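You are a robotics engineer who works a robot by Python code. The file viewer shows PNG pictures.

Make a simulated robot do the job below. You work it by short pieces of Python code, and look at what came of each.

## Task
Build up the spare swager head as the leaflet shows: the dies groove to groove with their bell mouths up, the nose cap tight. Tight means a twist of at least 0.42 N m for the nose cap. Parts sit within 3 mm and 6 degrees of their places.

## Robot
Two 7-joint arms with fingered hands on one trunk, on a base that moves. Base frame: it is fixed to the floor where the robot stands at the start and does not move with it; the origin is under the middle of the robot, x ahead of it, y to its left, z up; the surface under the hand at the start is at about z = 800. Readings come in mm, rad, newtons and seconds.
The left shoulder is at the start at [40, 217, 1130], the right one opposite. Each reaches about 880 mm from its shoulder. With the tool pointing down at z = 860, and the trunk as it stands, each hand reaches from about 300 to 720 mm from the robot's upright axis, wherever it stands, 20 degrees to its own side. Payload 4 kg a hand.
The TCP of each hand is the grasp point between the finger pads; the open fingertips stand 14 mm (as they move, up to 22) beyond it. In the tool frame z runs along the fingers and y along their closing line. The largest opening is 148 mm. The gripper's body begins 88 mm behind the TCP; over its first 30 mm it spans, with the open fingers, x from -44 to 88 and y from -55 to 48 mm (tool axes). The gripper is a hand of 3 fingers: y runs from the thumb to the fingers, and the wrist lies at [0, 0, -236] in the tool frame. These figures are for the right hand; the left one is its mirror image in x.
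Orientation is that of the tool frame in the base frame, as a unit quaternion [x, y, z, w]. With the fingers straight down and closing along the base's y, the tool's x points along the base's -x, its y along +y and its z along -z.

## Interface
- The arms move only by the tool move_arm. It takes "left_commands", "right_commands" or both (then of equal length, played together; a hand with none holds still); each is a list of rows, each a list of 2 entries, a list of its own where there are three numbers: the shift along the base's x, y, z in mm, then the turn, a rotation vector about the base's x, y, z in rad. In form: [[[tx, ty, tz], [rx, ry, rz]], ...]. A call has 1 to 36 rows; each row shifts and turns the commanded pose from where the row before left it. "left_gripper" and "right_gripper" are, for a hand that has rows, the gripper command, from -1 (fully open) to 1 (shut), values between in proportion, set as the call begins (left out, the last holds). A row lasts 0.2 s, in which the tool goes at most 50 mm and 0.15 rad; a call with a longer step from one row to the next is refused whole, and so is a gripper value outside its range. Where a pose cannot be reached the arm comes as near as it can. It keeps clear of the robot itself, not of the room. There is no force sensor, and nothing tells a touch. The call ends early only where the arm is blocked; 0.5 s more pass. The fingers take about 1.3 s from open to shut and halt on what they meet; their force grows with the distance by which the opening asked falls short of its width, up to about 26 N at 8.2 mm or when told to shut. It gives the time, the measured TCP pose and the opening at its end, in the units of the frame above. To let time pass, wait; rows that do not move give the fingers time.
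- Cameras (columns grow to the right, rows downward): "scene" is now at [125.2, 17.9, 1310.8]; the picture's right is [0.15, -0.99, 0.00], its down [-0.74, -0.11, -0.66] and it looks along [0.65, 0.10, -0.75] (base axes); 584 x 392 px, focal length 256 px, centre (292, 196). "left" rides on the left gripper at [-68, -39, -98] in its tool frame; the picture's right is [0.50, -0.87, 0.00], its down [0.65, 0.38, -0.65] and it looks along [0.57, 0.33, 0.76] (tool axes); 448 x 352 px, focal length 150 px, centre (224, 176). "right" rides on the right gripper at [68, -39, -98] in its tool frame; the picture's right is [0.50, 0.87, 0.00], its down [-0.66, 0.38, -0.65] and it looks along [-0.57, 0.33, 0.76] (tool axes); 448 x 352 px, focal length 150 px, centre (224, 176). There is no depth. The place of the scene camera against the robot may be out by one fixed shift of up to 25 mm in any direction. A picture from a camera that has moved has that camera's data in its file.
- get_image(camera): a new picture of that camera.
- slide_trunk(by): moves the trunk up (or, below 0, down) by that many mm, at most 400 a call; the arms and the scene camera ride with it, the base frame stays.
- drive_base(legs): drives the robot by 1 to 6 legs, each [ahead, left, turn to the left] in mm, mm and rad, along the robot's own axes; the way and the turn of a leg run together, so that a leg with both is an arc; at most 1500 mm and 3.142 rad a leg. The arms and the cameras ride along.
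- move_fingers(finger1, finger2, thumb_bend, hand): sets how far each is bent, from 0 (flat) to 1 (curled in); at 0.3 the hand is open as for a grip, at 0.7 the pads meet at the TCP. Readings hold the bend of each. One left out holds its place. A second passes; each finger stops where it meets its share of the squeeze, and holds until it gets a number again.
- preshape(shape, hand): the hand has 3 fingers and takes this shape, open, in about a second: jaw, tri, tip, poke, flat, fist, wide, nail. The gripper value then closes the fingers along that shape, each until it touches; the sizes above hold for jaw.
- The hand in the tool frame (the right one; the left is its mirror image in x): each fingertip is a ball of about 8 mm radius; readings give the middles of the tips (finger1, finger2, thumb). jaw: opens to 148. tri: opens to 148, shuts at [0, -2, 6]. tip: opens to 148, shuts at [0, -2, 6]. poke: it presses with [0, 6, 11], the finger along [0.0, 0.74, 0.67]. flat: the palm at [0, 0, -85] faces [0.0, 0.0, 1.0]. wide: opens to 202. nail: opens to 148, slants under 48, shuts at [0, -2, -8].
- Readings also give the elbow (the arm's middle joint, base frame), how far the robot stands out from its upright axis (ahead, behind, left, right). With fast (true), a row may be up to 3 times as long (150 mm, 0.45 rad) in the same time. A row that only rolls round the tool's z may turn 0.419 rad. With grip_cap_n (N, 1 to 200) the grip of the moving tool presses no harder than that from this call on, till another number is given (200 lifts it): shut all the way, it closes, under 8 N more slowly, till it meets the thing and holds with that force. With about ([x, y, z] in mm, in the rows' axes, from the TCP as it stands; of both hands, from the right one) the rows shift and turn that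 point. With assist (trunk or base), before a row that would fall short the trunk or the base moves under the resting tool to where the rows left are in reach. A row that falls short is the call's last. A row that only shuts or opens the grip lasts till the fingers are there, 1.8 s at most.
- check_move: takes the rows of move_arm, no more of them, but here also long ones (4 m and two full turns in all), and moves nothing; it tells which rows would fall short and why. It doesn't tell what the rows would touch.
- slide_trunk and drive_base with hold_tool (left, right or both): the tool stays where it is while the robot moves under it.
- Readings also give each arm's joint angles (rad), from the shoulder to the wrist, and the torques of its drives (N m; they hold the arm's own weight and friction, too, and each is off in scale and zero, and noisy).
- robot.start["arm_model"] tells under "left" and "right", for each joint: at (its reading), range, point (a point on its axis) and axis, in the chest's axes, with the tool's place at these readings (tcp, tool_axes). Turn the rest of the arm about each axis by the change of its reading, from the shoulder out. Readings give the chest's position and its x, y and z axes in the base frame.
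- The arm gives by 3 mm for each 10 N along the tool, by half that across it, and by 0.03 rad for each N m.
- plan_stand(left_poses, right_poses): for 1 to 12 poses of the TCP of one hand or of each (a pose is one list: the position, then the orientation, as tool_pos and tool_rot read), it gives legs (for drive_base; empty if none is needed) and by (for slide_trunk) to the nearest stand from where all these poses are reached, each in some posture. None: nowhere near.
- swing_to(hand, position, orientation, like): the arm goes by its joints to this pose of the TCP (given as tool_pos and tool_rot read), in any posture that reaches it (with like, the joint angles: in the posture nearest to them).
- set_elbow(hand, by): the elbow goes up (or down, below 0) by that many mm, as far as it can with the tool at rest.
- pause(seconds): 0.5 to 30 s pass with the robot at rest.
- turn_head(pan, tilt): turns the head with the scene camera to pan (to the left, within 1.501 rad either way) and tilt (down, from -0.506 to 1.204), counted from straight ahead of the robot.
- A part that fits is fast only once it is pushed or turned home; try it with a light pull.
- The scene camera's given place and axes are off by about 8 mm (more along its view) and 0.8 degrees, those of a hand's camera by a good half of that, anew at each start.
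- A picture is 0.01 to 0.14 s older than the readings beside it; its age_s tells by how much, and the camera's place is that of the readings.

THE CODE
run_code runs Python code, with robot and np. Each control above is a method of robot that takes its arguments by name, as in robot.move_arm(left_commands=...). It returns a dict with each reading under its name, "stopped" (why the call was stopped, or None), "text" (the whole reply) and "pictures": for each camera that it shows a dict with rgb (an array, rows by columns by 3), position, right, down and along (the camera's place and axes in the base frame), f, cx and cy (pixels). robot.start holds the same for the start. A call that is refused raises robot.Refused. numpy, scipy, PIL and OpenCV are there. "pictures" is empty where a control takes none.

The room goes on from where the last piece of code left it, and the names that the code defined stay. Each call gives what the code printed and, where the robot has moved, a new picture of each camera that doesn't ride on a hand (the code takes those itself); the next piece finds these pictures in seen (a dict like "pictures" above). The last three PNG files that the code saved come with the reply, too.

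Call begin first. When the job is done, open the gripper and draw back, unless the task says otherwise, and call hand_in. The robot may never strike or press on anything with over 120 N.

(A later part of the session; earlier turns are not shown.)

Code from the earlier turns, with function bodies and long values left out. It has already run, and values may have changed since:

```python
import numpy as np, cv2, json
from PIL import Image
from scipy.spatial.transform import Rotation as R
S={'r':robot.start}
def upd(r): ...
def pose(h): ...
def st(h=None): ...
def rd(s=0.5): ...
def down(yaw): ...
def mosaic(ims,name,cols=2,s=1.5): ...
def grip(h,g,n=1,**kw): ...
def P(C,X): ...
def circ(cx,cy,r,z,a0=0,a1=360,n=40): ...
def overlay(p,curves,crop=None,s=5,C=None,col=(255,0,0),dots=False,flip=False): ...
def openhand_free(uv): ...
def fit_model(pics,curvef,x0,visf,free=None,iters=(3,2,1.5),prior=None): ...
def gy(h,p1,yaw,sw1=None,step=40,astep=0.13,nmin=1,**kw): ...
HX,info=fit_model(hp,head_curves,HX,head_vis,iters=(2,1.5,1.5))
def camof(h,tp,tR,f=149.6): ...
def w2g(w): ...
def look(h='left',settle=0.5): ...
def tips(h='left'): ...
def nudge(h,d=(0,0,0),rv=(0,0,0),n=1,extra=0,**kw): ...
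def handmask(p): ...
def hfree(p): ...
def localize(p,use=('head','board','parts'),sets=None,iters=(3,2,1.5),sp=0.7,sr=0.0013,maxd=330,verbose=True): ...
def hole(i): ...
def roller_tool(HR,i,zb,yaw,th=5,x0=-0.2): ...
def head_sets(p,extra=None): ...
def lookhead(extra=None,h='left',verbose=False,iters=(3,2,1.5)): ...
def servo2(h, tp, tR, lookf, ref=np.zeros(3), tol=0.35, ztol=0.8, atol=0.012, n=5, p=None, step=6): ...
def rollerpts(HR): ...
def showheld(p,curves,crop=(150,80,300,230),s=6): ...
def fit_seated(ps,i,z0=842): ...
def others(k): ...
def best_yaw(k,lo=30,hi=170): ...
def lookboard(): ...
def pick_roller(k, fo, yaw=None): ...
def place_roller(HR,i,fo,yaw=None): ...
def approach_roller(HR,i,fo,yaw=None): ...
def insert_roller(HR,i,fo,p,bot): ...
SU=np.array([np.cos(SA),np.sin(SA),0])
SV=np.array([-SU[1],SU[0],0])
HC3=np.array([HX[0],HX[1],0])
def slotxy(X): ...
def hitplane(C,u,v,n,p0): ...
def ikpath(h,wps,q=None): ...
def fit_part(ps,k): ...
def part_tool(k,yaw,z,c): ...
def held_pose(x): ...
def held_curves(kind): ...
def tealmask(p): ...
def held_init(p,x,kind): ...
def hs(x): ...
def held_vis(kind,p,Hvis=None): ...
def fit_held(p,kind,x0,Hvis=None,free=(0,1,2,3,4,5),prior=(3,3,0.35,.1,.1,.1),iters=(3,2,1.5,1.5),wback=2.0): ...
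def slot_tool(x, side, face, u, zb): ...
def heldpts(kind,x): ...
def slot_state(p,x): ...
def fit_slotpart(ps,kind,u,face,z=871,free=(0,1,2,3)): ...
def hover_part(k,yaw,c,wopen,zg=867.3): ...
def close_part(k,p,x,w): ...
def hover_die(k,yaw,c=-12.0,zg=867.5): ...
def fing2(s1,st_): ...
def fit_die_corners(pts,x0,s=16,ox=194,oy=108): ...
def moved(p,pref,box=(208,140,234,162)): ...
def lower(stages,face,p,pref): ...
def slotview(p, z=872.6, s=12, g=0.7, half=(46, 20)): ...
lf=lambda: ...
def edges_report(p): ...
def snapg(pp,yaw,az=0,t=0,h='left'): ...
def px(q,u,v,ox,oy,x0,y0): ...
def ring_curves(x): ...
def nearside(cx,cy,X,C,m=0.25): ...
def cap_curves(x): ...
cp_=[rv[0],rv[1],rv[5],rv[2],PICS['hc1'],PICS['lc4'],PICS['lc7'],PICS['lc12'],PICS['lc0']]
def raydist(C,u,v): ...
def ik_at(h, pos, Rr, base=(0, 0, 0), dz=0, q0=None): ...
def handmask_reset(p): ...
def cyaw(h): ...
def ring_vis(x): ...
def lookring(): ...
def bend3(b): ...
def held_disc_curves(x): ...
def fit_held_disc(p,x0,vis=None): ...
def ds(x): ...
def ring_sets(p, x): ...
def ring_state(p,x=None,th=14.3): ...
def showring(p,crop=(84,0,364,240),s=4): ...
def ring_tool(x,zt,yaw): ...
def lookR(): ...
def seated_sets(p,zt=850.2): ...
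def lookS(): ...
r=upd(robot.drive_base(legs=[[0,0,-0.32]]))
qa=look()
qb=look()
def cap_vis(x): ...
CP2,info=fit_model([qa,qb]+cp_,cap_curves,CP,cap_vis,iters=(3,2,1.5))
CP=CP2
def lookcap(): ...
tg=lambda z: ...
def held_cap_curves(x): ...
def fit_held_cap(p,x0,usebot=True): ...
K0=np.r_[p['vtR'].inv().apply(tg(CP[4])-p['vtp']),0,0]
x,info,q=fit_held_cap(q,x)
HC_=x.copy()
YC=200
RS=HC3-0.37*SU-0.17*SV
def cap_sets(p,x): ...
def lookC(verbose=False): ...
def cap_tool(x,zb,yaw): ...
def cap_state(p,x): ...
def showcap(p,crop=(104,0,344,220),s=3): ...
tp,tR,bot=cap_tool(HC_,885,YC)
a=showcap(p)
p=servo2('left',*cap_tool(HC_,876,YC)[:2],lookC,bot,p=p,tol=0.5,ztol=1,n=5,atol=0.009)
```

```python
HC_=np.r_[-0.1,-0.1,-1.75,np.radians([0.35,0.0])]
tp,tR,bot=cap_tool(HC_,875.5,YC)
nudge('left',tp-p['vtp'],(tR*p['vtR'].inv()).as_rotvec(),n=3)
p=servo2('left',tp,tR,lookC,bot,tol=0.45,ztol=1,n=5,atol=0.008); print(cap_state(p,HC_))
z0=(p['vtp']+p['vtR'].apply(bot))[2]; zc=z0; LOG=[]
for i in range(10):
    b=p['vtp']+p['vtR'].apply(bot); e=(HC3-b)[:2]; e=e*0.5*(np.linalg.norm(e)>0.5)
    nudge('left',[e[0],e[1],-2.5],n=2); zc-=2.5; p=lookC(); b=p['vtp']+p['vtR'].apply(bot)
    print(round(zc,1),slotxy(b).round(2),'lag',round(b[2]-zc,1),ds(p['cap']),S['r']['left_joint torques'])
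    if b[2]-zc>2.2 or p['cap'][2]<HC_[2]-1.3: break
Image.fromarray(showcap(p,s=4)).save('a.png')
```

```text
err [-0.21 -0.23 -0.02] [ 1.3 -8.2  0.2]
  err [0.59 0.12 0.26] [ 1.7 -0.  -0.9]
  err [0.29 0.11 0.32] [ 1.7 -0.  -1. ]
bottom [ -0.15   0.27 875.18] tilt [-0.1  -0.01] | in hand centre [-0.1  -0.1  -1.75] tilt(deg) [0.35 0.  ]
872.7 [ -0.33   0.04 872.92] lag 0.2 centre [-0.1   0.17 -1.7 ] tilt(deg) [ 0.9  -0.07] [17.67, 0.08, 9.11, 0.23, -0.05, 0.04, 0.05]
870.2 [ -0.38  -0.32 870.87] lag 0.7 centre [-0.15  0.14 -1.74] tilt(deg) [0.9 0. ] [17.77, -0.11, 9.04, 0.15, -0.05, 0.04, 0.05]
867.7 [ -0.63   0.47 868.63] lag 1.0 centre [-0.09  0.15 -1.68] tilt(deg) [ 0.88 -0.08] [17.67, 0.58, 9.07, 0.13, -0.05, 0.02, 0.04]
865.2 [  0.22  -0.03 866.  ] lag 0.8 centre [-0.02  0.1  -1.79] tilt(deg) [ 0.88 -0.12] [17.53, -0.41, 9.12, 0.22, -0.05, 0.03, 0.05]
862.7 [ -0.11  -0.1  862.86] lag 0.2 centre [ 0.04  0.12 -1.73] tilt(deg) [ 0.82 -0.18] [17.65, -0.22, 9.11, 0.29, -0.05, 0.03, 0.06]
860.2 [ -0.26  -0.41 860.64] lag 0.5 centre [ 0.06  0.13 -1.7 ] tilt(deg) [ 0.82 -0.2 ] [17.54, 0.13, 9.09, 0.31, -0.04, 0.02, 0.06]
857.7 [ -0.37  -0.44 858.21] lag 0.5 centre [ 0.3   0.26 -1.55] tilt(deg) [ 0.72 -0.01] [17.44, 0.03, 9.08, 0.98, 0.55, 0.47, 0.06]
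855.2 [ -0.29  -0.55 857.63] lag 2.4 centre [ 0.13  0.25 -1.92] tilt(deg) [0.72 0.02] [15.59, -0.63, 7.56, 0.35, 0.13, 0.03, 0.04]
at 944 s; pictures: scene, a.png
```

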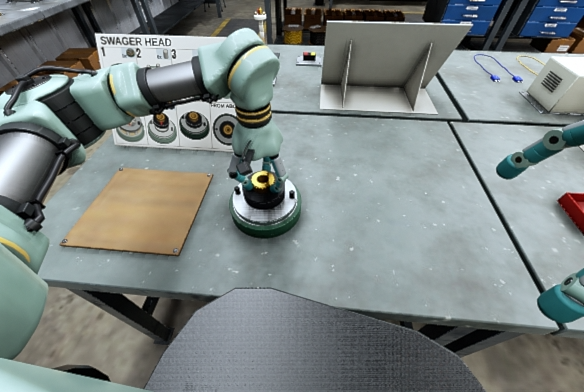

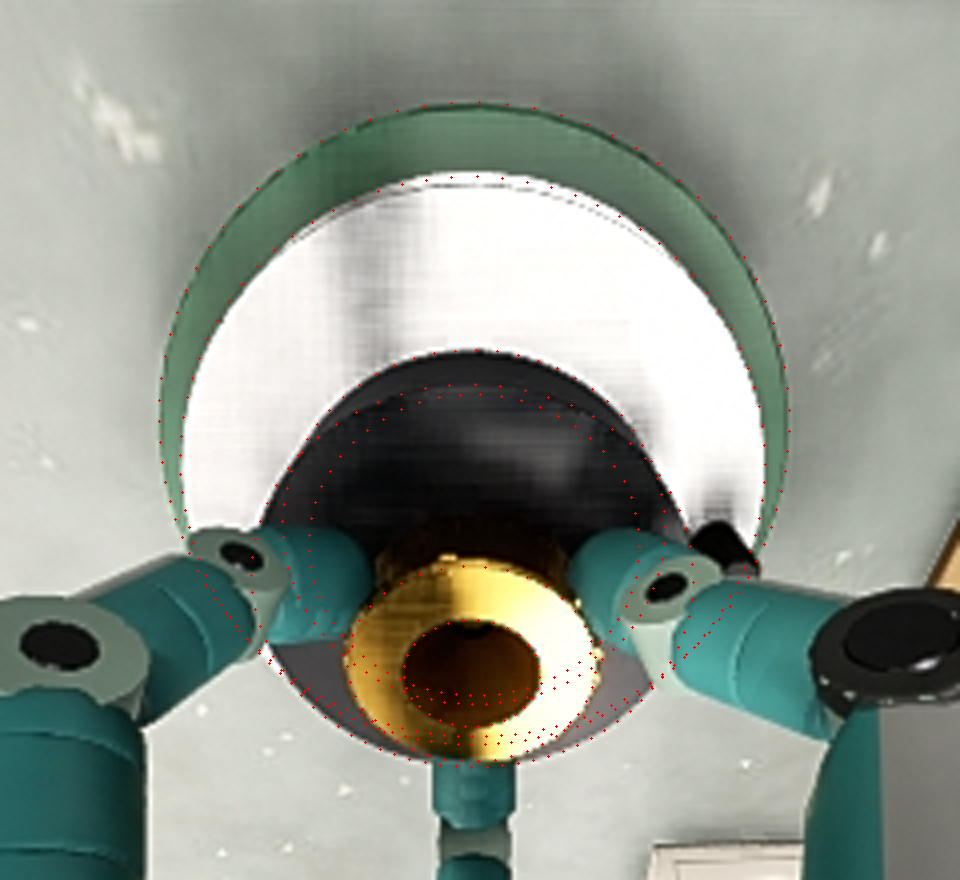

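```python
def knobs(p):
    out=[]; g=p['rgb'].astype(float).mean(2); hf=hfree(p)
    for sg in (1,-1):
        X=HC3+SU*63*sg+[0,0,868]; uv=P(p['C'],X); out.append(np.round(uv,0))
    return out
def turn_step(deg,p,zc,press=1.7):
    b=p['vtp']+p['vtR'].apply(bot); e=(HC3-b)[:2]; e=e*0.5*(np.linalg.norm(e)>0.7)
    dz=float(np.clip((b[2]-press)-zc,-1.0,0.5)); dz=dz*(abs(dz)>0.3)
    nudge('left',[e[0],e[1],dz],[0,0,np.radians(deg)],n=max(2,int(abs(deg)/5))); zc+=dz
    tq=S['r']['left_joint torques']; p=lookC(); b=p['vtp']+p['vtR'].apply(bot)
    print('yaw',round(cyaw('left'),1),'cap',slotxy(b).round(2),'lag',round(b[2]-zc,1),'inhand',p['cap'][:3].round(1),'shift',(p['vtp']-p['ftp']).round(1),'tq',S['r']['left_joint torques'],tq[6],'w',S['r']['left_gripper_width'])
    return p,zc
def showcap2(p,crop=(104,0,344,220),s=3):
    ks=[circ(*(HC3+SU*63*sg)[:2],5,z,n=12) for sg in (1,-1) for z in (850,868)]
    return overlay(p,[circ(HX[0],HX[1],HX[12],HX[14],n=100)]+ks,crop,s,dots=True)
ims=[]
for i in range(6):
    p,zc=turn_step(-20,p,zc)
    if i%2==1: ims.append(showcap2(p,s=2.5))
    if abs(S['r']['left_joint torques'][6])>0.45: break
ims.append(showcap2(p,s=2.5)); mosaic(ims,'a.png',s=1)
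```

```text
yaw 180.0 cap [ -0.03  -0.61 857.9 ] lag 2.2 inhand [ 0.1  0.7 -1.8] shift [-0.5  0.3  0.2] tq [15.53, 1.1, 7.62, 0.26, 0.09, 0.5, 0.0] -0.04 w 46.5
yaw 160.1 cap [ -0.53  -0.44 857.63] lag 1.4 inhand [ 0.4  0.3 -1.7] shift [-0.8  0.4 -0. ] tq [15.48, -0.45, 7.68, 0.68, 0.55, 0.42, -0.01] -0.06 w 46.5
yaw 140.2 cap [ -0.68  -0.07 857.52] lag 1.3 inhand [ 0.5  0.1 -1.6] shift [-0.9  0.5 -0. ] tq [15.58, -1.01, 7.7, 0.71, 0.66, 0.52, -0.02] -0.05 w 46.5
yaw 120.3 cap [ -0.84   0.48 857.22] lag 1.4 inhand [ 0.5 -0.2 -1.6] shift [-0.7 -0.1  0.3] tq [15.5, -1.28, 7.72, 0.53, 0.52, 0.43, 0.0] -0.06 w 46.6
yaw 100.0 cap [ -0.53   0.37 857.14] lag 1.6 inhand [ 0.7  0.  -1.5] shift [-1.2 -0.2 -0.3] tq [15.95, 0.21, 7.48, -0.24, 0.0, 0.52, 0.0] -0.06 w 46.6
yaw 79.9 cap [ -0.43   0.79 857.12] lag 1.6 inhand [ 0.6 -0.3 -1.7] shift [-0.5  0.8 -0.6] tq [15.58, -0.16, 7.35, 0.29, 0.48, 0.82, -0.02] -0.03 w 46.7
at 955 s; pictures: scene, a.png
```

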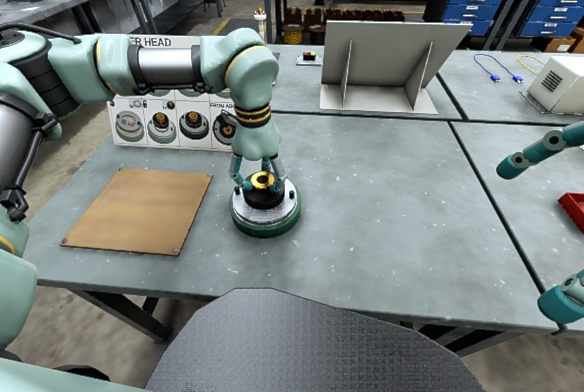

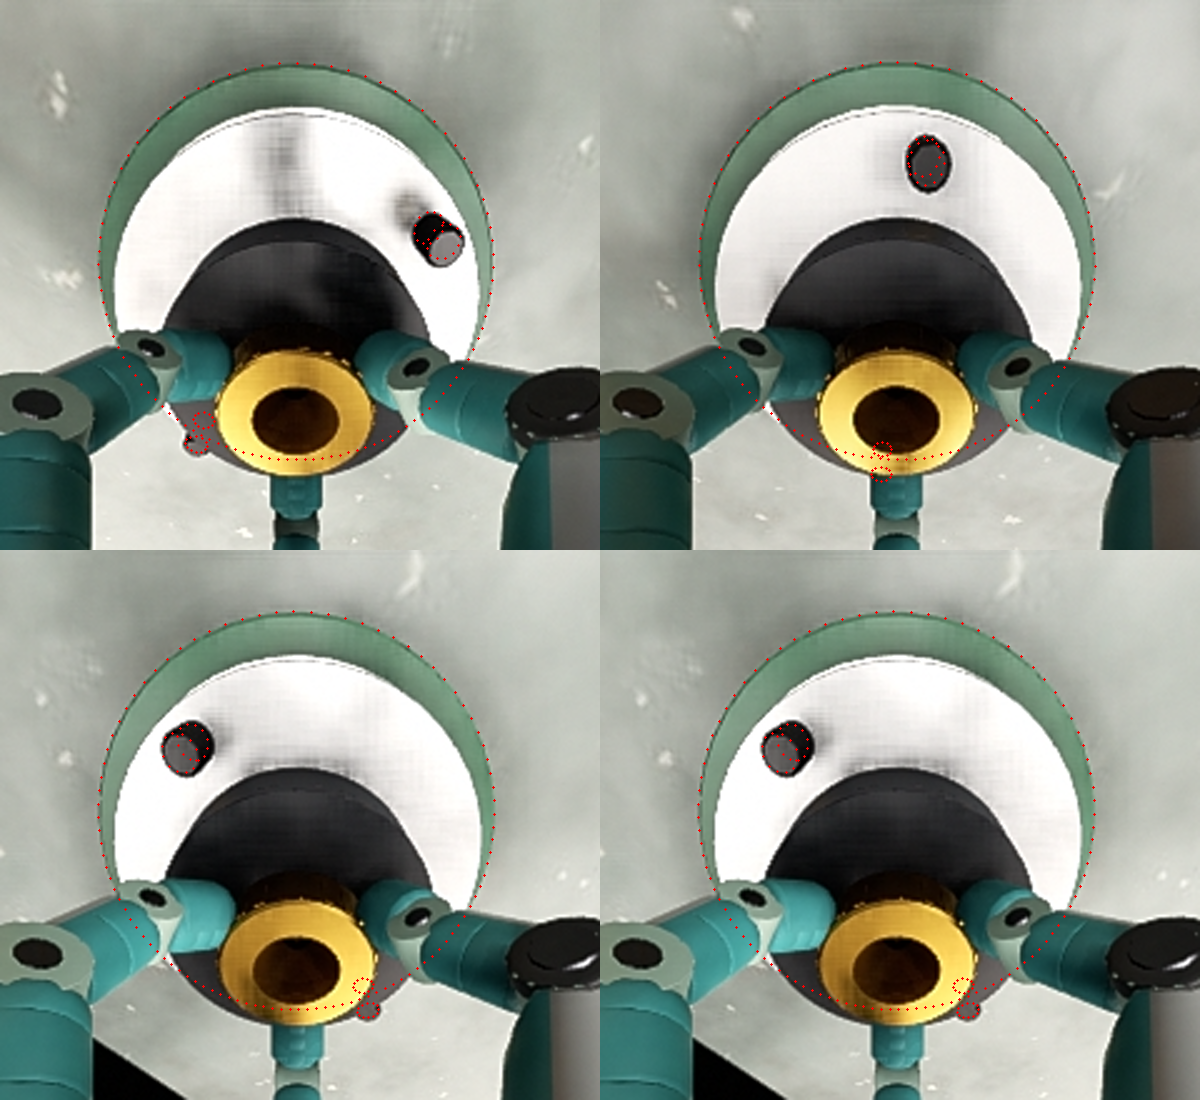

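```python
ims=[]
for i in range(9):
    p,zc=turn_step(-20,p,zc)
    if i%3==2: ims.append(showcap2(p,s=2.5))
    if abs(S['r']['left_joint torques'][6])>0.25: break
ims.append(showcap2(p,s=2.5)); mosaic(ims,'a.png',s=1); st('left')
```

```text
yaw 60.2 cap [ -0.34   0.5  856.87] lag 1.4 inhand [ 0.3 -0.4 -1.9] shift [-1.1  0.4  0. ] tq [16.12, -0.29, 7.62, -0.62, -0.18, 0.41, -0.02] -0.05 w 46.6
yaw 40.1 cap [ -0.17   0.62 856.95] lag 1.8 inhand [ 0.7 -0.4 -1.8] shift [-0.6  0.1 -0. ] tq [16.46, -0.23, 7.64, -1.33, -0.75, -0.01, 0.01] -0.08 w 46.6
yaw 19.8 cap [ -0.16   0.39 856.73] lag 1.6 inhand [ 0.5  0.2 -1.8] shift [-0.7  0.5  0.3] tq [16.0, -1.63, 7.7, -1.52, -0.77, -0.52, -0.01] -0.05 w 46.7
yaw 0.1 cap [  0.24   0.67 856.8 ] lag 1.6 inhand [ 0.6 -0.  -1.5] shift [-0.7  0.7  0.7] tq [16.3, -0.51, 7.81, -1.08, -0.31, 0.22, 0.02] -0.04 w 46.7
yaw -19.7 cap [  0.08   0.65 856.74] lag 1.6 inhand [ 0.4  0.  -1.4] shift [-1.1  0.3  0.4] tq [16.41, -2.03, 8.51, -1.01, -0.19, -0.25, -0.01] -0.05 w 46.4
yaw -39.6 cap [  0.68   0.57 856.49] lag 1.3 inhand [ 0.5  0.3 -1.6] shift [-0.7  0.4  0.2] tq [16.3, -2.18, 8.16, -1.12, -0.2, -0.07, 0.02] 0.04 w 46.6
yaw -59.8 cap [  0.53  -0.06 856.16] lag 1.4 inhand [ 0.   0.  -1.9] shift [ 0.   0.8 -0.1] tq [16.43, -1.88, 8.38, -1.44, -0.36, -0.33, -0.01] 0.03 w 46.9
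yaw -79.7 cap [  0.71  -0.18 856.04] lag 1.6 inhand [ 0.5 -0.1 -1.6] shift [-0.5  0.8  0.5] tq [16.49, -2.09, 8.38, -1.42, -0.26, -0.28, 0.0] -0.05 w 46.9
yaw -99.9 cap [  0.47  -0.71 855.96] lag 1.5 inhand [ 0.3 -0.2 -1.8] shift [0.5 0.4 0.7] tq [15.72, -3.06, 7.78, -2.09, -0.62, -0.57, -0.05] -0.06 w 47.0
left t 970.3 [499.4  34.9 900.1] rot [ 0.765  0.643  0.005 -0.001] w 47.0 j [1.878, 0.682, -1.984, 1.885, -1.869, 1.548, -2.311]
at 970 s; pictures: scene, a.png
```

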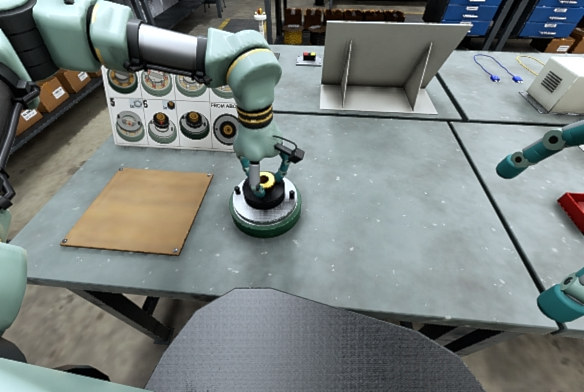

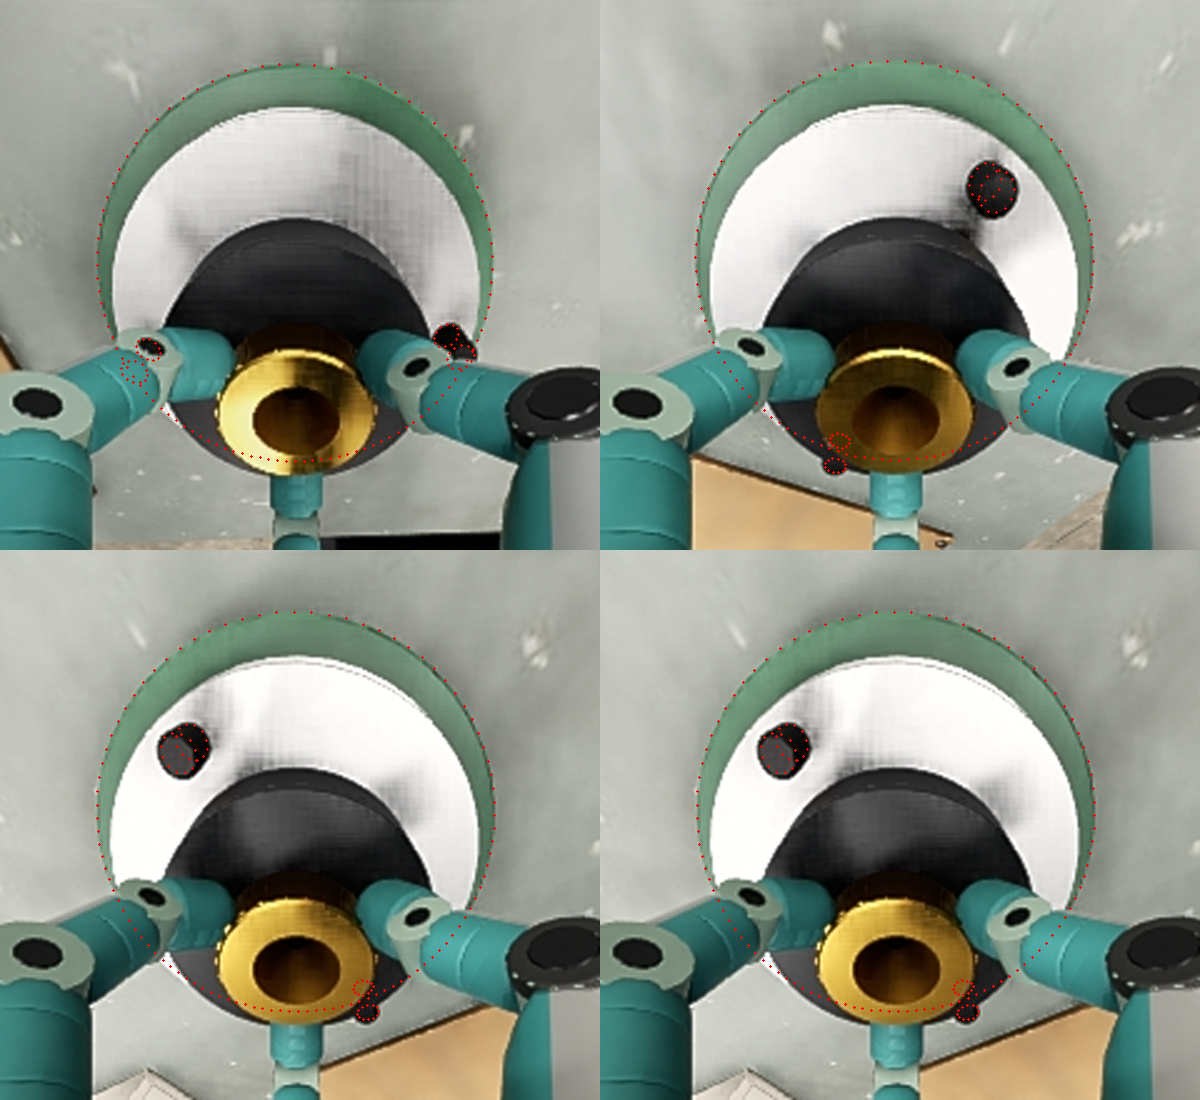

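```python
print(zc, pose('left'), cyaw('left'))
print({k:v for k,v in S['r'].items() if k not in ('pictures','text')})
```

```text
854.4609550889169 (array([499.4,  34.9, 900.1]), Rotation.from_matrix(array([[ 0.17197557,  0.9850806 ,  0.00637228],
                            [ 0.98506058, -0.17202363,  0.00797036],
                            [ 0.00894763,  0.00490638, -0.99994793]]))) -99.90436083729263
{'stopped': None, 't': 970.3, 'left_tool_pos': [499.4, 34.9, 900.1], 'left_tool_rot': [0.765, 0.643, 0.005, -0.001], 'left_gripper_width': 47.0, 'left_shape': 'jaw', 'left_bend': [0.59, 0.59, 0.57], 'left_fingertips': [[-25.4, 15.6, 4.3], [26.6, 13.5, 5.5], [-0.4, -30.1, 4.6]], 'left_joint angles': [1.878, 0.682, -1.984, 1.885, -1.869, 1.548, -2.311], 'left_joint torques': [15.72, -3.06, 7.78, -2.09, -0.62, -0.57, -0.05], 'left_elbow': [431.8, 297.2, 1208.2], 'right_tool_pos': [213.7, -265.3, 1112.7], 'right_tool_rot': [0.166, 0.986, 0.002, 0.004], 'right_gripper_width': 147.9, 'right_shape': 'jaw', 'right_bend': [0.3, 0.3, 0.3], 'right_fingertips': [[70.9, 40.8, 5.7], [-70.8, 40.9, 6.2], [0.1, -81.9, 6.4]], 'right_joint angles': [2.655, 0.719, -2.046, 2.253, 2.862, -1.649, 0.192], 'right_joint torques': [9.73, -5.12, 3.55, -3.72, 0.02, -0.05, -0.02], 'right_elbow': [27.7, -474.7, 1383.4], 'trunk travel left (down, up)': [-300.0, 206.0], 'robot x, y, heading': [-13.6, 0.7, -0.327], 'stands out': [536.0, 276.0, 500.0, 512.0], 'chest position': [-10.0, -0.2, 1128.9], 'chest axes': [[0.9476, -0.3193, -0.0033], [0.3193, 0.9476, -0.0001], [0.0032, -0.001, 1.0]], 'head pan, tilt': [0.3, 0.852]}
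at 970 s; pictures: none, as the robot has not moved
```

```python
p,zc=turn_step(-12,p,zc)
p,zc=turn_step(-12,p,zc)
print(S['r']['left_joint angles'])
showcap2(p)
```

```text
yaw -112.0 cap [  0.36  -0.63 856.05] lag 1.6 inhand [ 0.4 -0.2 -2. ] shift [0.1 0.9 0.9] tq [15.18, -2.73, 7.62, -1.36, -0.21, -0.33, 0.03] -0.06 w 47.0
yaw -123.8 cap [  0.25  -0.73 856.26] lag 1.8 inhand [ 0.3 -0.1 -1.5] shift [0.8 0.5 0.4] tq [16.32, -2.3, 8.11, -1.56, -0.22, -0.24, 0.01] 0.01 w 47.0
[1.899, 0.679, -2.014, 1.892, -1.848, 1.515, -2.714]
at 973 s; pictures: scene
```

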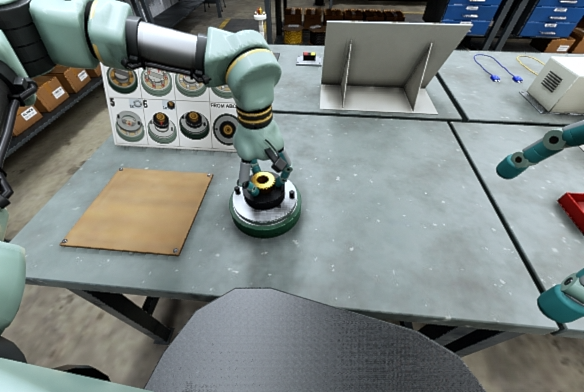

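```python
b=p['vtp']+p['vtR'].apply(bot); zb_last=b[2]
nudge('left',[0,0,1.6],n=2)
grip('left',w2g(70),2)
print(S['r']['left_fingertips'],pose('left')[0])
nudge('left',[0,0,10],n=2)
p=look()
from PIL import Image
Image.fromarray(p['rgb']).resize((896,704),Image.LANCZOS).save('/tmp/a.png')
print(pose('left')[0], cyaw('left'))
```

```text
[[-36.9, 21.3, 5.8], [37.2, 21.4, 6.7], [0.5, -42.4, 6.0]] [500.9  34.  901.2]
[498.8  33.8 910.4] -123.9493678785972
at 977 s; pictures: scene, a.png
```

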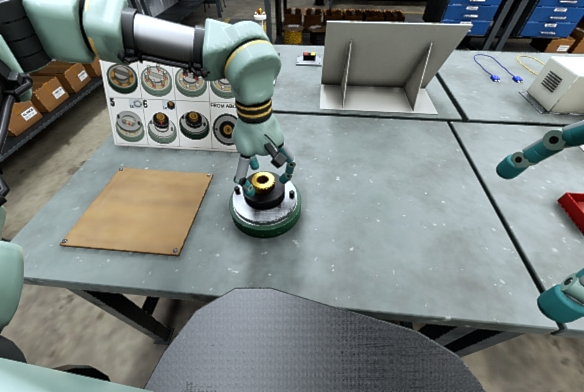

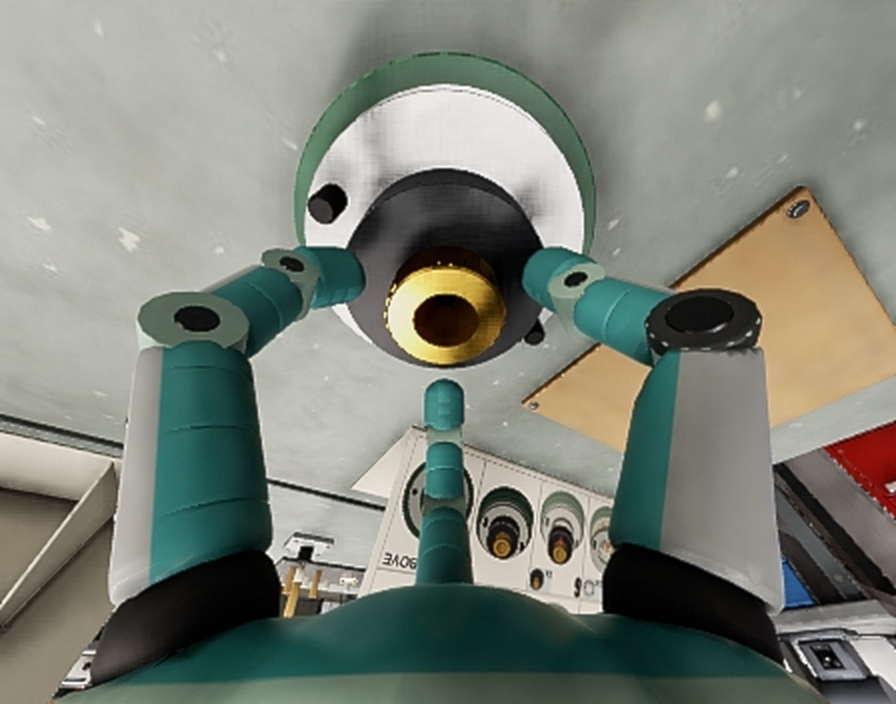

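```python
tp,tR,_=cap_tool(HC_,856.0,200)
print(tp, HC_)
gy('left',[tp[0],tp[1],912],200)
print(cyaw('left'),pose('left')[0],S['r']['left_joint angles'])
```

```text
[498.89300742  34.68204676 900.55064351] [-0.1        -0.1        -1.75        0.00610865  0.        ]
200.03586894866476 [499.7  34.9 910.8] [1.482, 0.717, -1.372, 1.878, -2.334, 2.142, 2.653]
at 987 s; pictures: scene
```

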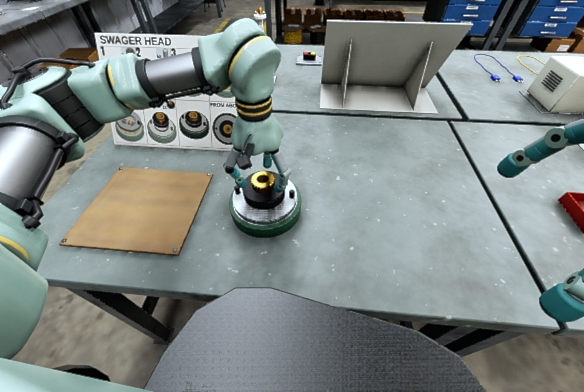

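```python
gy('left',[499.2,34.8,900.3],200,step=5)
p=servo2('left',tp,tR,lookC,bot,n=3)
print(cap_state(p,p['cap']), pose('left')[0])
showcap2(p)
Image.fromarray(p['rgb']).resize((896,704),Image.LANCZOS).save('/tmp/a.png')
```

```text
err [0.16 0.83 0.06] [-0.9 -0.3  1.5]
  err [ 0.14 -0.06  0.61] [ 0.6 -0.7  1.6]
bottom [ -0.23  -0.68 855.99] tilt [0.18 0.21] | in hand centre [ 0.56  0.75 -2.35] tilt(deg) [ 0.62 -0.06] [499.1  33.9 899.5]
at 989 s; pictures: scene, a.png
```

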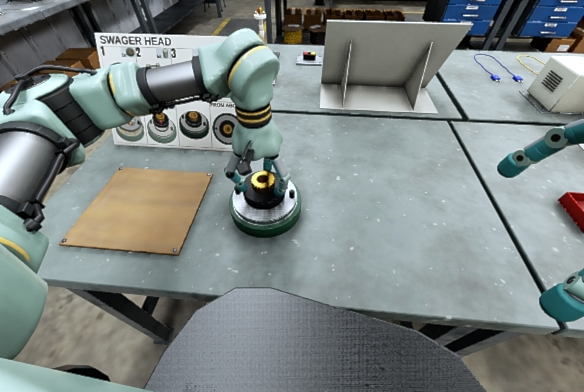

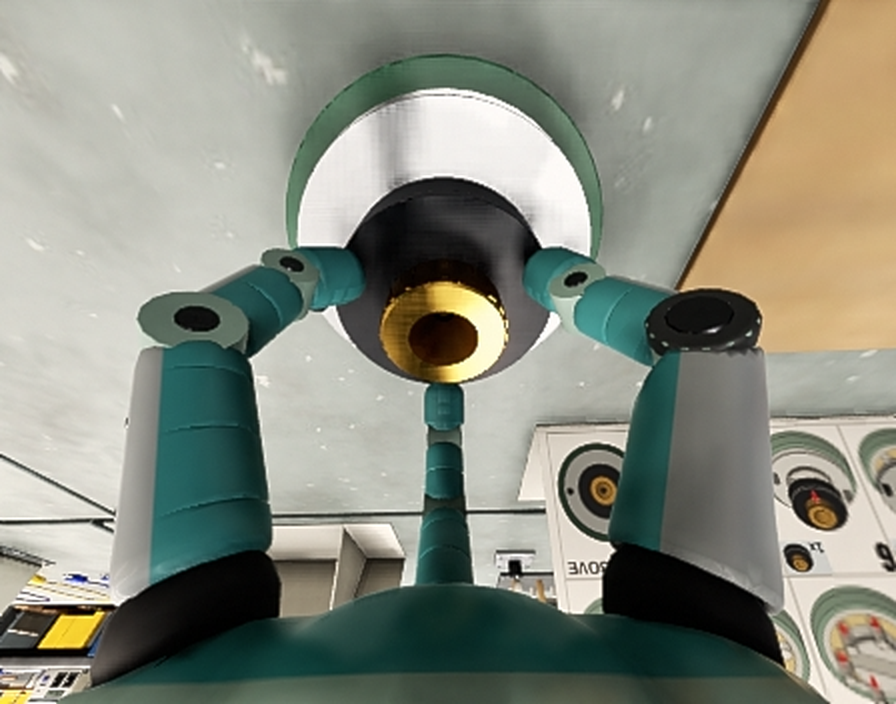

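```python
grip('left',w2g(54),1); grip('left',w2g(40),2)
print(S['r']['left_gripper_width'],S['r']['left_fingertips'],S['r']['left_joint torques'])
p=lookC(); print(cap_state(p,p['cap']))
HC_=p['cap'].copy(); HC_[3:5]=[0.0061,0]
_,_,bot=cap_tool(HC_,856,200)
zc=(p['vtp']+p['vtR'].apply(bot))[2]
for i in range(6):
    p,zc=turn_step(-15,p,zc)
    if abs(S['r']['left_joint torques'][6])>0.25: break
```

```text
46.4 [[-25.4, 15.0, 4.6], [26.4, 14.8, 4.7], [0.0, -29.8, 5.3]] [16.44, -0.77, 8.37, 0.21, -0.12, -0.24, 0.09]
bottom [ -0.12  -0.68 856.06] tilt [ 0.23 -0.02] | in hand centre [-0.16  1.22 -2.89] tilt(deg) [0.54 0.12]
yaw 185.0 cap [ -0.21  -0.55 855.93] lag 0.9 inhand [ 0.2  1.8 -3.1] shift [-0.3 -0.5 -0.2] tq [14.76, 0.79, 7.19, 0.1, -0.03, 0.26, 0.01] -0.04 w 46.3
yaw 169.8 cap [ -0.5   -0.41 855.54] lag 1.3 inhand [ 0.2  1.5 -3.1] shift [ 0.3 -0.6 -0.3] tq [14.05, -0.4, 6.57, 0.28, 0.09, -0.02, -0.02] -0.05 w 46.3
yaw 154.9 cap [ -0.38  -0.4  855.32] lag 1.5 inhand [ 0.3  1.6 -3.1] shift [-1.  -0.2  0.4] tq [13.46, -0.14, 6.11, 0.61, 0.5, 0.57, -0.01] -0.05 w 46.3
yaw 139.8 cap [  0.     0.35 854.55] lag 0.7 inhand [ 0.4  1.3 -3.1] shift [-0.9  0.7 -0.3] tq [13.47, -1.28, 6.24, 0.67, 0.53, 0.33, -0.02] -0.05 w 46.3
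yaw 125.0 cap [ -0.47  -0.11 855.09] lag 2.2 inhand [ 0.5  1.5 -3.2] shift [-1.1  0.2 -0. ] tq [12.85, -0.53, 5.64, 0.53, 0.41, 0.54, -0.02] -0.05 w 46.2
yaw 109.6 cap [ -0.6    0.09 855.08] lag 1.7 inhand [ 0.5  1.5 -3. ] shift [-0.2  0.7  0.1] tq [13.79, -0.73, 6.15, 0.31, 0.4, 0.56, -0.01] -0.06 w 46.2
at 1002 s; pictures: scene
```

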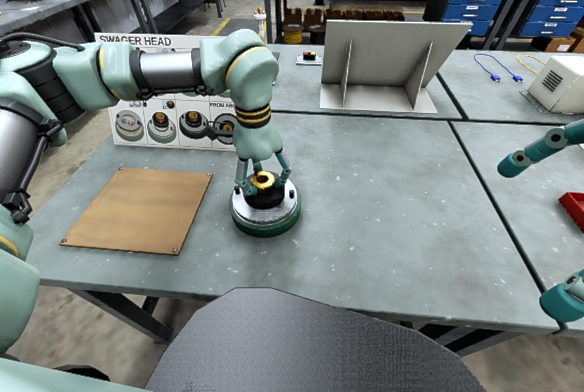

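```python
for i in range(8):
    p,zc=turn_step(-15,p,zc)
    if abs(S['r']['left_joint torques'][6])>0.2: break
showcap2(p)
```

```text
yaw 94.8 cap [ -0.58   0.17 854.98] lag 1.6 inhand [ 0.4  1.3 -3. ] shift [-0.7  0.4  0.2] tq [13.86, -0.79, 6.19, 0.29, 0.4, 0.62, -0.01] -0.04 w 46.2
yaw 79.9 cap [ -0.49   0.54 854.83] lag 1.5 inhand [ 0.1  0.9 -3.1] shift [-0.6  0.1  0.2] tq [13.43, -0.82, 5.95, 0.61, 0.75, 0.9, -0.03] -0.05 w 46.5
yaw 64.7 cap [ -0.13   0.61 854.7 ] lag 1.3 inhand [ 0.5  1.  -3.3] shift [-0.4  0.5 -0.1] tq [14.06, -0.02, 5.86, -0.28, 0.01, 0.76, -0.03] -0.05 w 46.4
yaw 49.9 cap [  0.04   0.53 854.81] lag 1.8 inhand [ 0.3  0.8 -3.2] shift [-0.7 -0.1 -0.4] tq [14.06, 0.01, 5.74, -0.16, 0.14, 0.93, -0.02] -0.03 w 46.4
yaw 34.8 cap [  0.21   0.5  854.88] lag 1.9 inhand [-0.   0.6 -3.8] shift [-1.  -0.3 -0.3] tq [14.15, -0.07, 5.75, -0.45, -0.15, 0.78, -0.02] -0.05 w 46.4
yaw 19.9 cap [  0.25   0.49 854.73] lag 1.7 inhand [ 0.2  1.  -3.3] shift [-0.9 -0.2  0.2] tq [14.17, -0.58, 5.99, -0.55, -0.13, 0.44, -0.02] -0.05 w 46.4
yaw 4.7 cap [  0.37   0.59 854.82] lag 1.8 inhand [ 0.2  0.8 -3.2] shift [-0.6  0.3  0. ] tq [14.38, -0.08, 5.88, -0.73, -0.25, 0.53, -0.01] -0.06 w 46.5
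yaw -10.2 cap [  0.59   0.47 854.49] lag 1.5 inhand [ 0.1  0.6 -3.2] shift [-0.1  1.1  0.2] tq [14.16, -0.32, 5.61, -0.71, -0.15, 0.62, -0.02] -0.04 w 46.5
at 1014 s; pictures: scene
```

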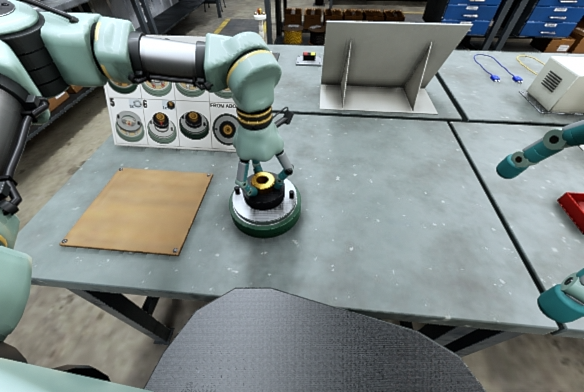

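```python
for i in range(7):
    p,zc=turn_step(-15,p,zc)
    if abs(S['r']['left_joint torques'][6])>0.2: break
print(S['r']['left_joint angles'])
im=showcap2(p); print(type(im))
```

```text
yaw -25.2 cap [  0.88   0.42 854.71] lag 1.7 inhand [ 0.1  0.8 -2.9] shift [0.1 1.  0. ] tq [14.84, -1.14, 6.53, -0.85, -0.22, 0.4, 0.0] -0.06 w 46.5
yaw -40.0 cap [  0.79  -0.08 854.1 ] lag 1.1 inhand [ 0.3  0.6 -3.1] shift [-0.1  1.4  0. ] tq [15.49, -2.09, 7.09, -1.69, -0.7, -0.31, -0.02] -0.05 w 46.4
yaw -55.2 cap [  0.56  -0.43 853.97] lag 1.6 inhand [ 0.5  1.1 -3.4] shift [ 0.5  1.3 -0.2] tq [14.98, -2.02, 6.92, -1.88, -0.91, -0.68, -0.01] -0.05 w 46.4
yaw -70.0 cap [  0.62  -0.5  853.8 ] lag 1.4 inhand [ 0.2  1.1 -3.5] shift [-0.2  1.  -0.7] tq [14.61, -2.43, 7.13, -1.12, -0.34, -0.53, -0.01] 0.01 w 46.3
yaw -85.2 cap [  0.52  -0.78 853.71] lag 1.6 inhand [ 0.   0.8 -3.4] shift [-0.   0.6 -0.1] tq [14.56, -2.52, 6.93, -1.14, -0.31, -0.47, -0.02] -0.06 w 46.3
yaw -100.1 cap [  0.3   -0.75 853.97] lag 1.9 inhand [ 0.4  0.9 -3.3] shift [-0.3 -0.5  0.4] tq [14.22, -3.85, 7.16, -1.06, -0.15, -0.75, -0.01] -0.05 w 46.2
yaw -115.1 cap [  0.06  -1.02 854.05] lag 2.0 inhand [ 0.3  0.7 -3.5] shift [0.2 0.1 0.7] tq [14.58, -3.89, 7.49, -1.33, -0.29, -0.9, -0.02] -0.05 w 46.2
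[1.892, 0.677, -2.016, 1.892, -1.852, 1.511, -2.56]
<class 'numpy.ndarray'>
at 1025 s; pictures: scene
```

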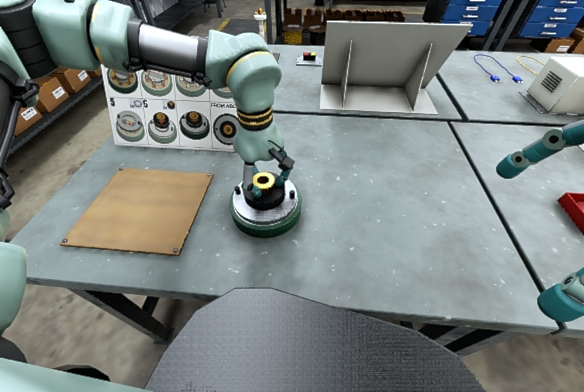

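```python
def regrip(p,yaw=200,wclose=40):
    global HC_,bot
    b=p['vtp']+p['vtR'].apply(bot); zb=b[2]
    nudge('left',[0,0,1.6],n=2)
    grip('left',w2g(70),2)
    nudge('left',[0,0,10],n=2)
    p0=look()
    HC_=np.array([0,0,-3.0,0.0061,0]); tp,tR,bot=cap_tool(HC_,zb,yaw)
    gy('left',[tp[0],tp[1],tp[2]+11],yaw)
    gy('left',[tp[0],tp[1]-0.5,tp[2]],yaw,step=5)
    p=servo2('left',tp,tR,lookC,bot,n=3)
    print('open:',cap_state(p,p['cap']))
    grip('left',w2g(54),1); grip('left',w2g(wclose),2)
    p=lookC(); print('shut:',cap_state(p,p['cap']),S['r']['left_gripper_width'])
    HC_=p['cap'].copy(); HC_[3:5]=[0.0061,0]
    _,_,bot=cap_tool(HC_,zb,yaw)
    return p,(p['vtp']+p['vtR'].apply(bot))[2],p0
im=showcap2(p); Image.fromarray(im).save('/tmp/b.png')
p,zc,p0=regrip(p)
Image.fromarray(p0['rgb']).resize((896,704),Image.LANCZOS).save('/tmp/a.png')
```

```text
err [-0.37 -0.45  0.49] [-3.  -6.2  0.2]
  err [-0.41 -0.45  0.43] [-3.1 -6.2  0.2]
  err [-0.31  0.85  0.41] [-3.7 -4.1 -1.1]
  err [0.43 0.35 0.79] [-3.6 -5.1 -2.1]
open: bottom [ -0.26  -0.74 853.98] tilt [0.13 0.32] | in hand centre [ 1.08  0.37 -3.72] tilt(deg) [ 0.32 -0.02]
shut: bottom [ -0.28  -0.69 854.21] tilt [0.38 0.21] | in hand centre [ 0.69  0.61 -4.49] tilt(deg) [0.42 0.17] 45.7
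at 1045 s; pictures: scene, b.png, a.png
```

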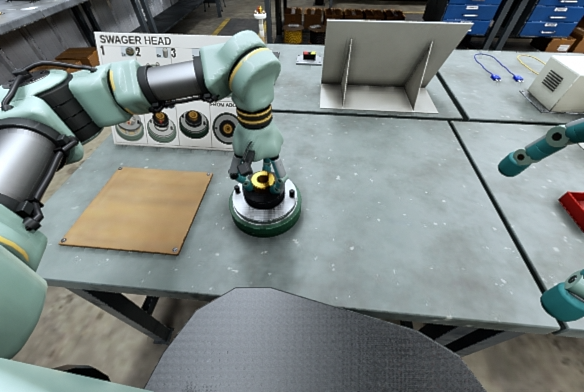

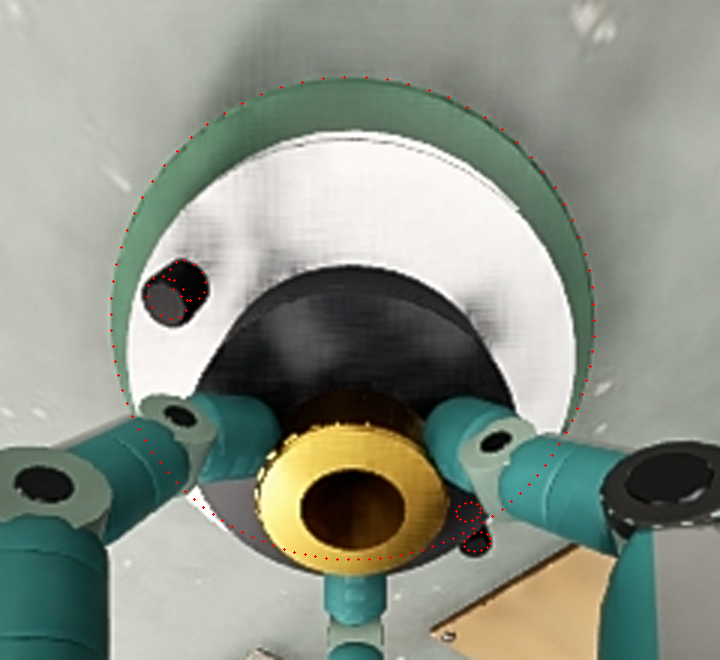

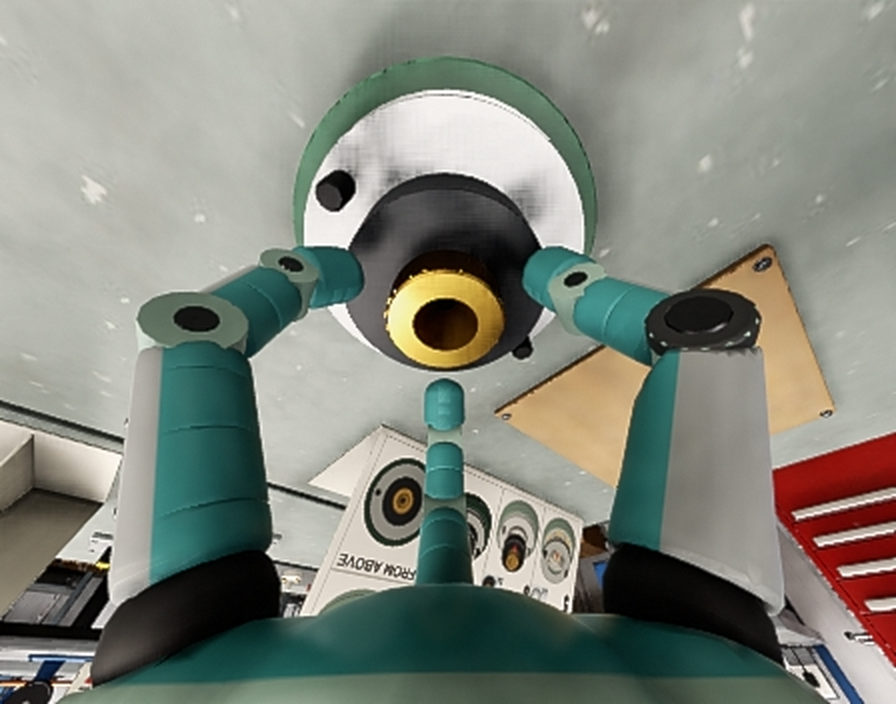

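```python
for i in range(12):
    p,zc=turn_step(-12,p,zc)
    if abs(S['r']['left_joint torques'][6])>0.18: break
print(S['r']['left_joint angles'])
```

```text
yaw 187.9 cap [ -0.52  -0.62 854.13] lag 0.9 inhand [ 0.7  0.6 -4.7] shift [-0.  -0.5 -0.1] tq [15.3, -0.91, 7.55, 0.12, -0.07, -0.13, 0.0] -0.06 w 46.1
yaw 175.9 cap [ -0.51  -0.46 853.85] lag 1.4 inhand [ 1.1  0.4 -4.8] shift [-1.  -1.1  0.3] tq [13.61, -0.31, 6.35, 0.62, 0.47, 0.48, 0.01] -0.06 w 46.1
yaw 164.0 cap [ -0.83  -0.19 853.9 ] lag 1.5 inhand [ 1.1  0.2 -4.8] shift [-1.  -1.   0.7] tq [14.48, -0.72, 7.08, 0.81, 0.59, 0.32, -0.01] -0.05 w 46.1
yaw 151.9 cap [ -0.16   0.62 852.84] lag 0.4 inhand [ 0.8  0.  -4.7] shift [-1.6 -0.4 -0.7] tq [14.62, -1.11, 7.44, 0.11, 0.08, -0.02, 0.01] -0.06 w 46.1
yaw 139.8 cap [ -0.03   0.56 852.79] lag 1.4 inhand [ 0.9  0.2 -4.6] shift [-1.1 -0.3 -0.5] tq [14.19, -0.24, 6.54, -0.06, -0.06, 0.16, -0.02] -0.04 w 46.1
yaw 127.8 cap [ -0.4    0.42 853.11] lag 2.0 inhand [ 1.   0.3 -4.6] shift [-0.8 -0.3 -0.3] tq [13.3, -0.55, 6.0, -0.25, -0.12, 0.09, -0.03] -0.04 w 46.1
yaw 116.0 cap [ -0.8    0.32 853.47] lag 2.1 inhand [ 0.9  0.2 -4.6] shift [-0.9  0.  -0.3] tq [13.96, -1.35, 6.57, -0.09, -0.01, -0.03, -0.01] -0.05 w 46.1
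yaw 103.8 cap [ -0.73   0.34 853.29] lag 1.5 inhand [ 0.9  0.2 -4.7] shift [-0.7 -0.3 -0.1] tq [14.06, -0.51, 6.42, -0.21, -0.03, 0.21, 0.0] -0.03 w 46.1
yaw 91.9 cap [ -0.65   0.63 853.25] lag 1.5 inhand [ 1.2  0.  -4.6] shift [-0.6  0.1 -0.5] tq [14.17, -0.77, 6.33, -0.25, -0.13, 0.17, 0.0] -0.03 w 46.1
yaw 79.9 cap [ -0.51   0.79 853.16] lag 1.4 inhand [ 0.9 -0.2 -4.7] shift [-0.3 -0.3 -0.3] tq [14.23, -1.05, 6.38, -0.42, -0.14, 0.18, -0.02] -0.05 w 46.1
yaw 67.8 cap [ -0.29   0.83 853.08] lag 1.6 inhand [ 0.7 -0.3 -5. ] shift [-0.6 -0.1 -0.3] tq [14.39, -0.69, 6.32, -0.95, -0.48, 0.05, -0.01] -0.05 w 46.1
yaw 55.9 cap [ -0.01   0.85 853.1 ] lag 1.6 inhand [ 0.9 -0.5 -4.9] shift [-0.5  0.4 -0.3] tq [14.49, 0.25, 5.99, -1.2, -0.63, 0.27, -0.02] -0.05 w 46.2
[1.712, 0.731, -1.751, 1.888, -2.037, 1.747, 0.335]
at 1061 s; pictures: scene
```

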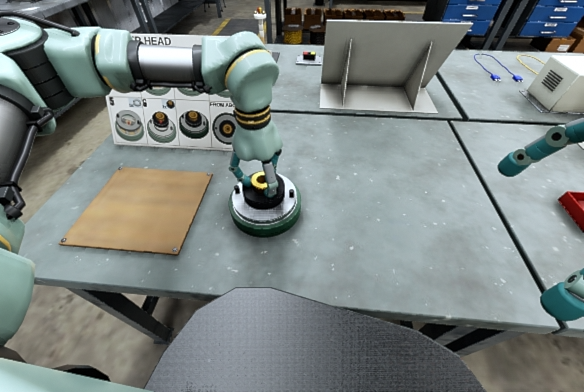

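```python
for i in range(14):
    p,zc=turn_step(-12,p,zc)
    if abs(S['r']['left_joint torques'][6])>0.18: break
print(S['r']['left_joint angles'])
Image.fromarray(showcap2(p)).save('/tmp/b.png')
```

```text
yaw 43.5 cap [  0.5    1.01 853.4 ] lag 1.9 inhand [ 1.1 -0.6 -4.7] shift [-1.1  0.4 -0.2] tq [15.29, 0.01, 6.56, -1.27, -0.59, 0.32, -0.01] -0.05 w 46.2
yaw 31.8 cap [  0.34   0.93 853.24] lag 1.8 inhand [ 0.8 -0.7 -5.2] shift [-0.5 -0.5 -0.3] tq [14.44, -0.75, 6.22, -1.14, -0.62, 0.0, -0.01] -0.04 w 46.2
yaw 19.8 cap [  0.4    1.04 853.28] lag 1.8 inhand [ 0.9 -0.2 -4.7] shift [-0.5  0.2 -0.1] tq [14.49, -1.07, 6.44, -1.27, -0.54, -0.06, 0.0] -0.01 w 46.2
yaw 7.9 cap [  0.49   0.76 853.36] lag 1.9 inhand [ 1.  -0.3 -4.6] shift [-0.7  0.4 -0.2] tq [14.74, -1.74, 6.79, -1.66, -0.84, -0.53, 0.0] -0.06 w 46.0
yaw -4.6 cap [  0.84   0.63 853.25] lag 1.8 inhand [ 1.2 -0.5 -4.5] shift [-0.5  0.4  0.1] tq [14.68, -0.94, 6.5, -1.76, -0.94, -0.39, 0.01] -0.04 w 46.1
yaw -16.3 cap [  0.84   0.37 853.24] lag 1.8 inhand [ 1.1 -0.6 -4.5] shift [-1.   0.1  0.1] tq [15.01, -2.39, 6.94, -1.86, -0.91, -0.75, -0.01] -0.04 w 46.1
yaw -28.1 cap [  1.06  -0.06 853.09] lag 1.6 inhand [ 1.  -0.  -4.6] shift [-1.   0.4  0.3] tq [15.61, -1.81, 7.23, -2.11, -1.03, -0.63, -0.02] -0.05 w 46.0
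yaw -40.2 cap [  1.1   -0.26 852.85] lag 1.4 inhand [ 1.  -0.1 -4.8] shift [-0.2  0.7  0.2] tq [15.68, -2.56, 7.52, -2.12, -0.94, -0.86, -0.02] -0.06 w 45.7
yaw -52.2 cap [  0.99  -0.43 852.67] lag 1.5 inhand [ 0.4 -0.4 -5. ] shift [-0.4  0.2 -0.1] tq [15.17, -2.56, 7.49, -1.52, -0.58, -0.81, -0.02] 0.02 w 45.8
yaw -64.0 cap [  0.89  -0.7  852.29] lag 1.1 inhand [ 1.3  0.1 -4.9] shift [-0.7  0.2 -0.4] tq [14.62, -3.1, 7.24, -1.61, -0.58, -0.93, -0.03] 0.02 w 45.9
yaw -76.2 cap [  0.9   -0.78 852.26] lag 1.7 inhand [ 1.2 -0.5 -4.8] shift [-0.4  0.4 -0.3] tq [14.43, -2.58, 6.71, -1.3, -0.41, -0.44, -0.02] -0.05 w 45.9
yaw -88.2 cap [  0.72  -1.08 852.35] lag 1.8 inhand [ 0.8 -0.6 -4.8] shift [-0.4  0.3 -0.1] tq [14.27, -3.44, 6.97, -1.39, -0.47, -0.87, -0.03] -0.06 w 45.9
yaw -100.1 cap [  0.41  -1.3  852.29] lag 1.7 inhand [ 1.  -0.6 -4.6] shift [-0.3  0.3  0.4] tq [14.46, -3.38, 7.1, -1.41, -0.4, -0.8, -0.02] -0.02 w 45.9
yaw -111.8 cap [  0.26  -1.21 852.67] lag 2.1 inhand [ 1.  -0.4 -4.7] shift [-0.   0.6  0.4] tq [14.11, -3.53, 7.01, -0.95, -0.03, -0.52, -0.03] -0.05 w 46.0
[1.899, 0.667, -2.039, 1.878, -1.829, 1.491, -2.506]
at 1082 s; pictures: scene, b.png
```

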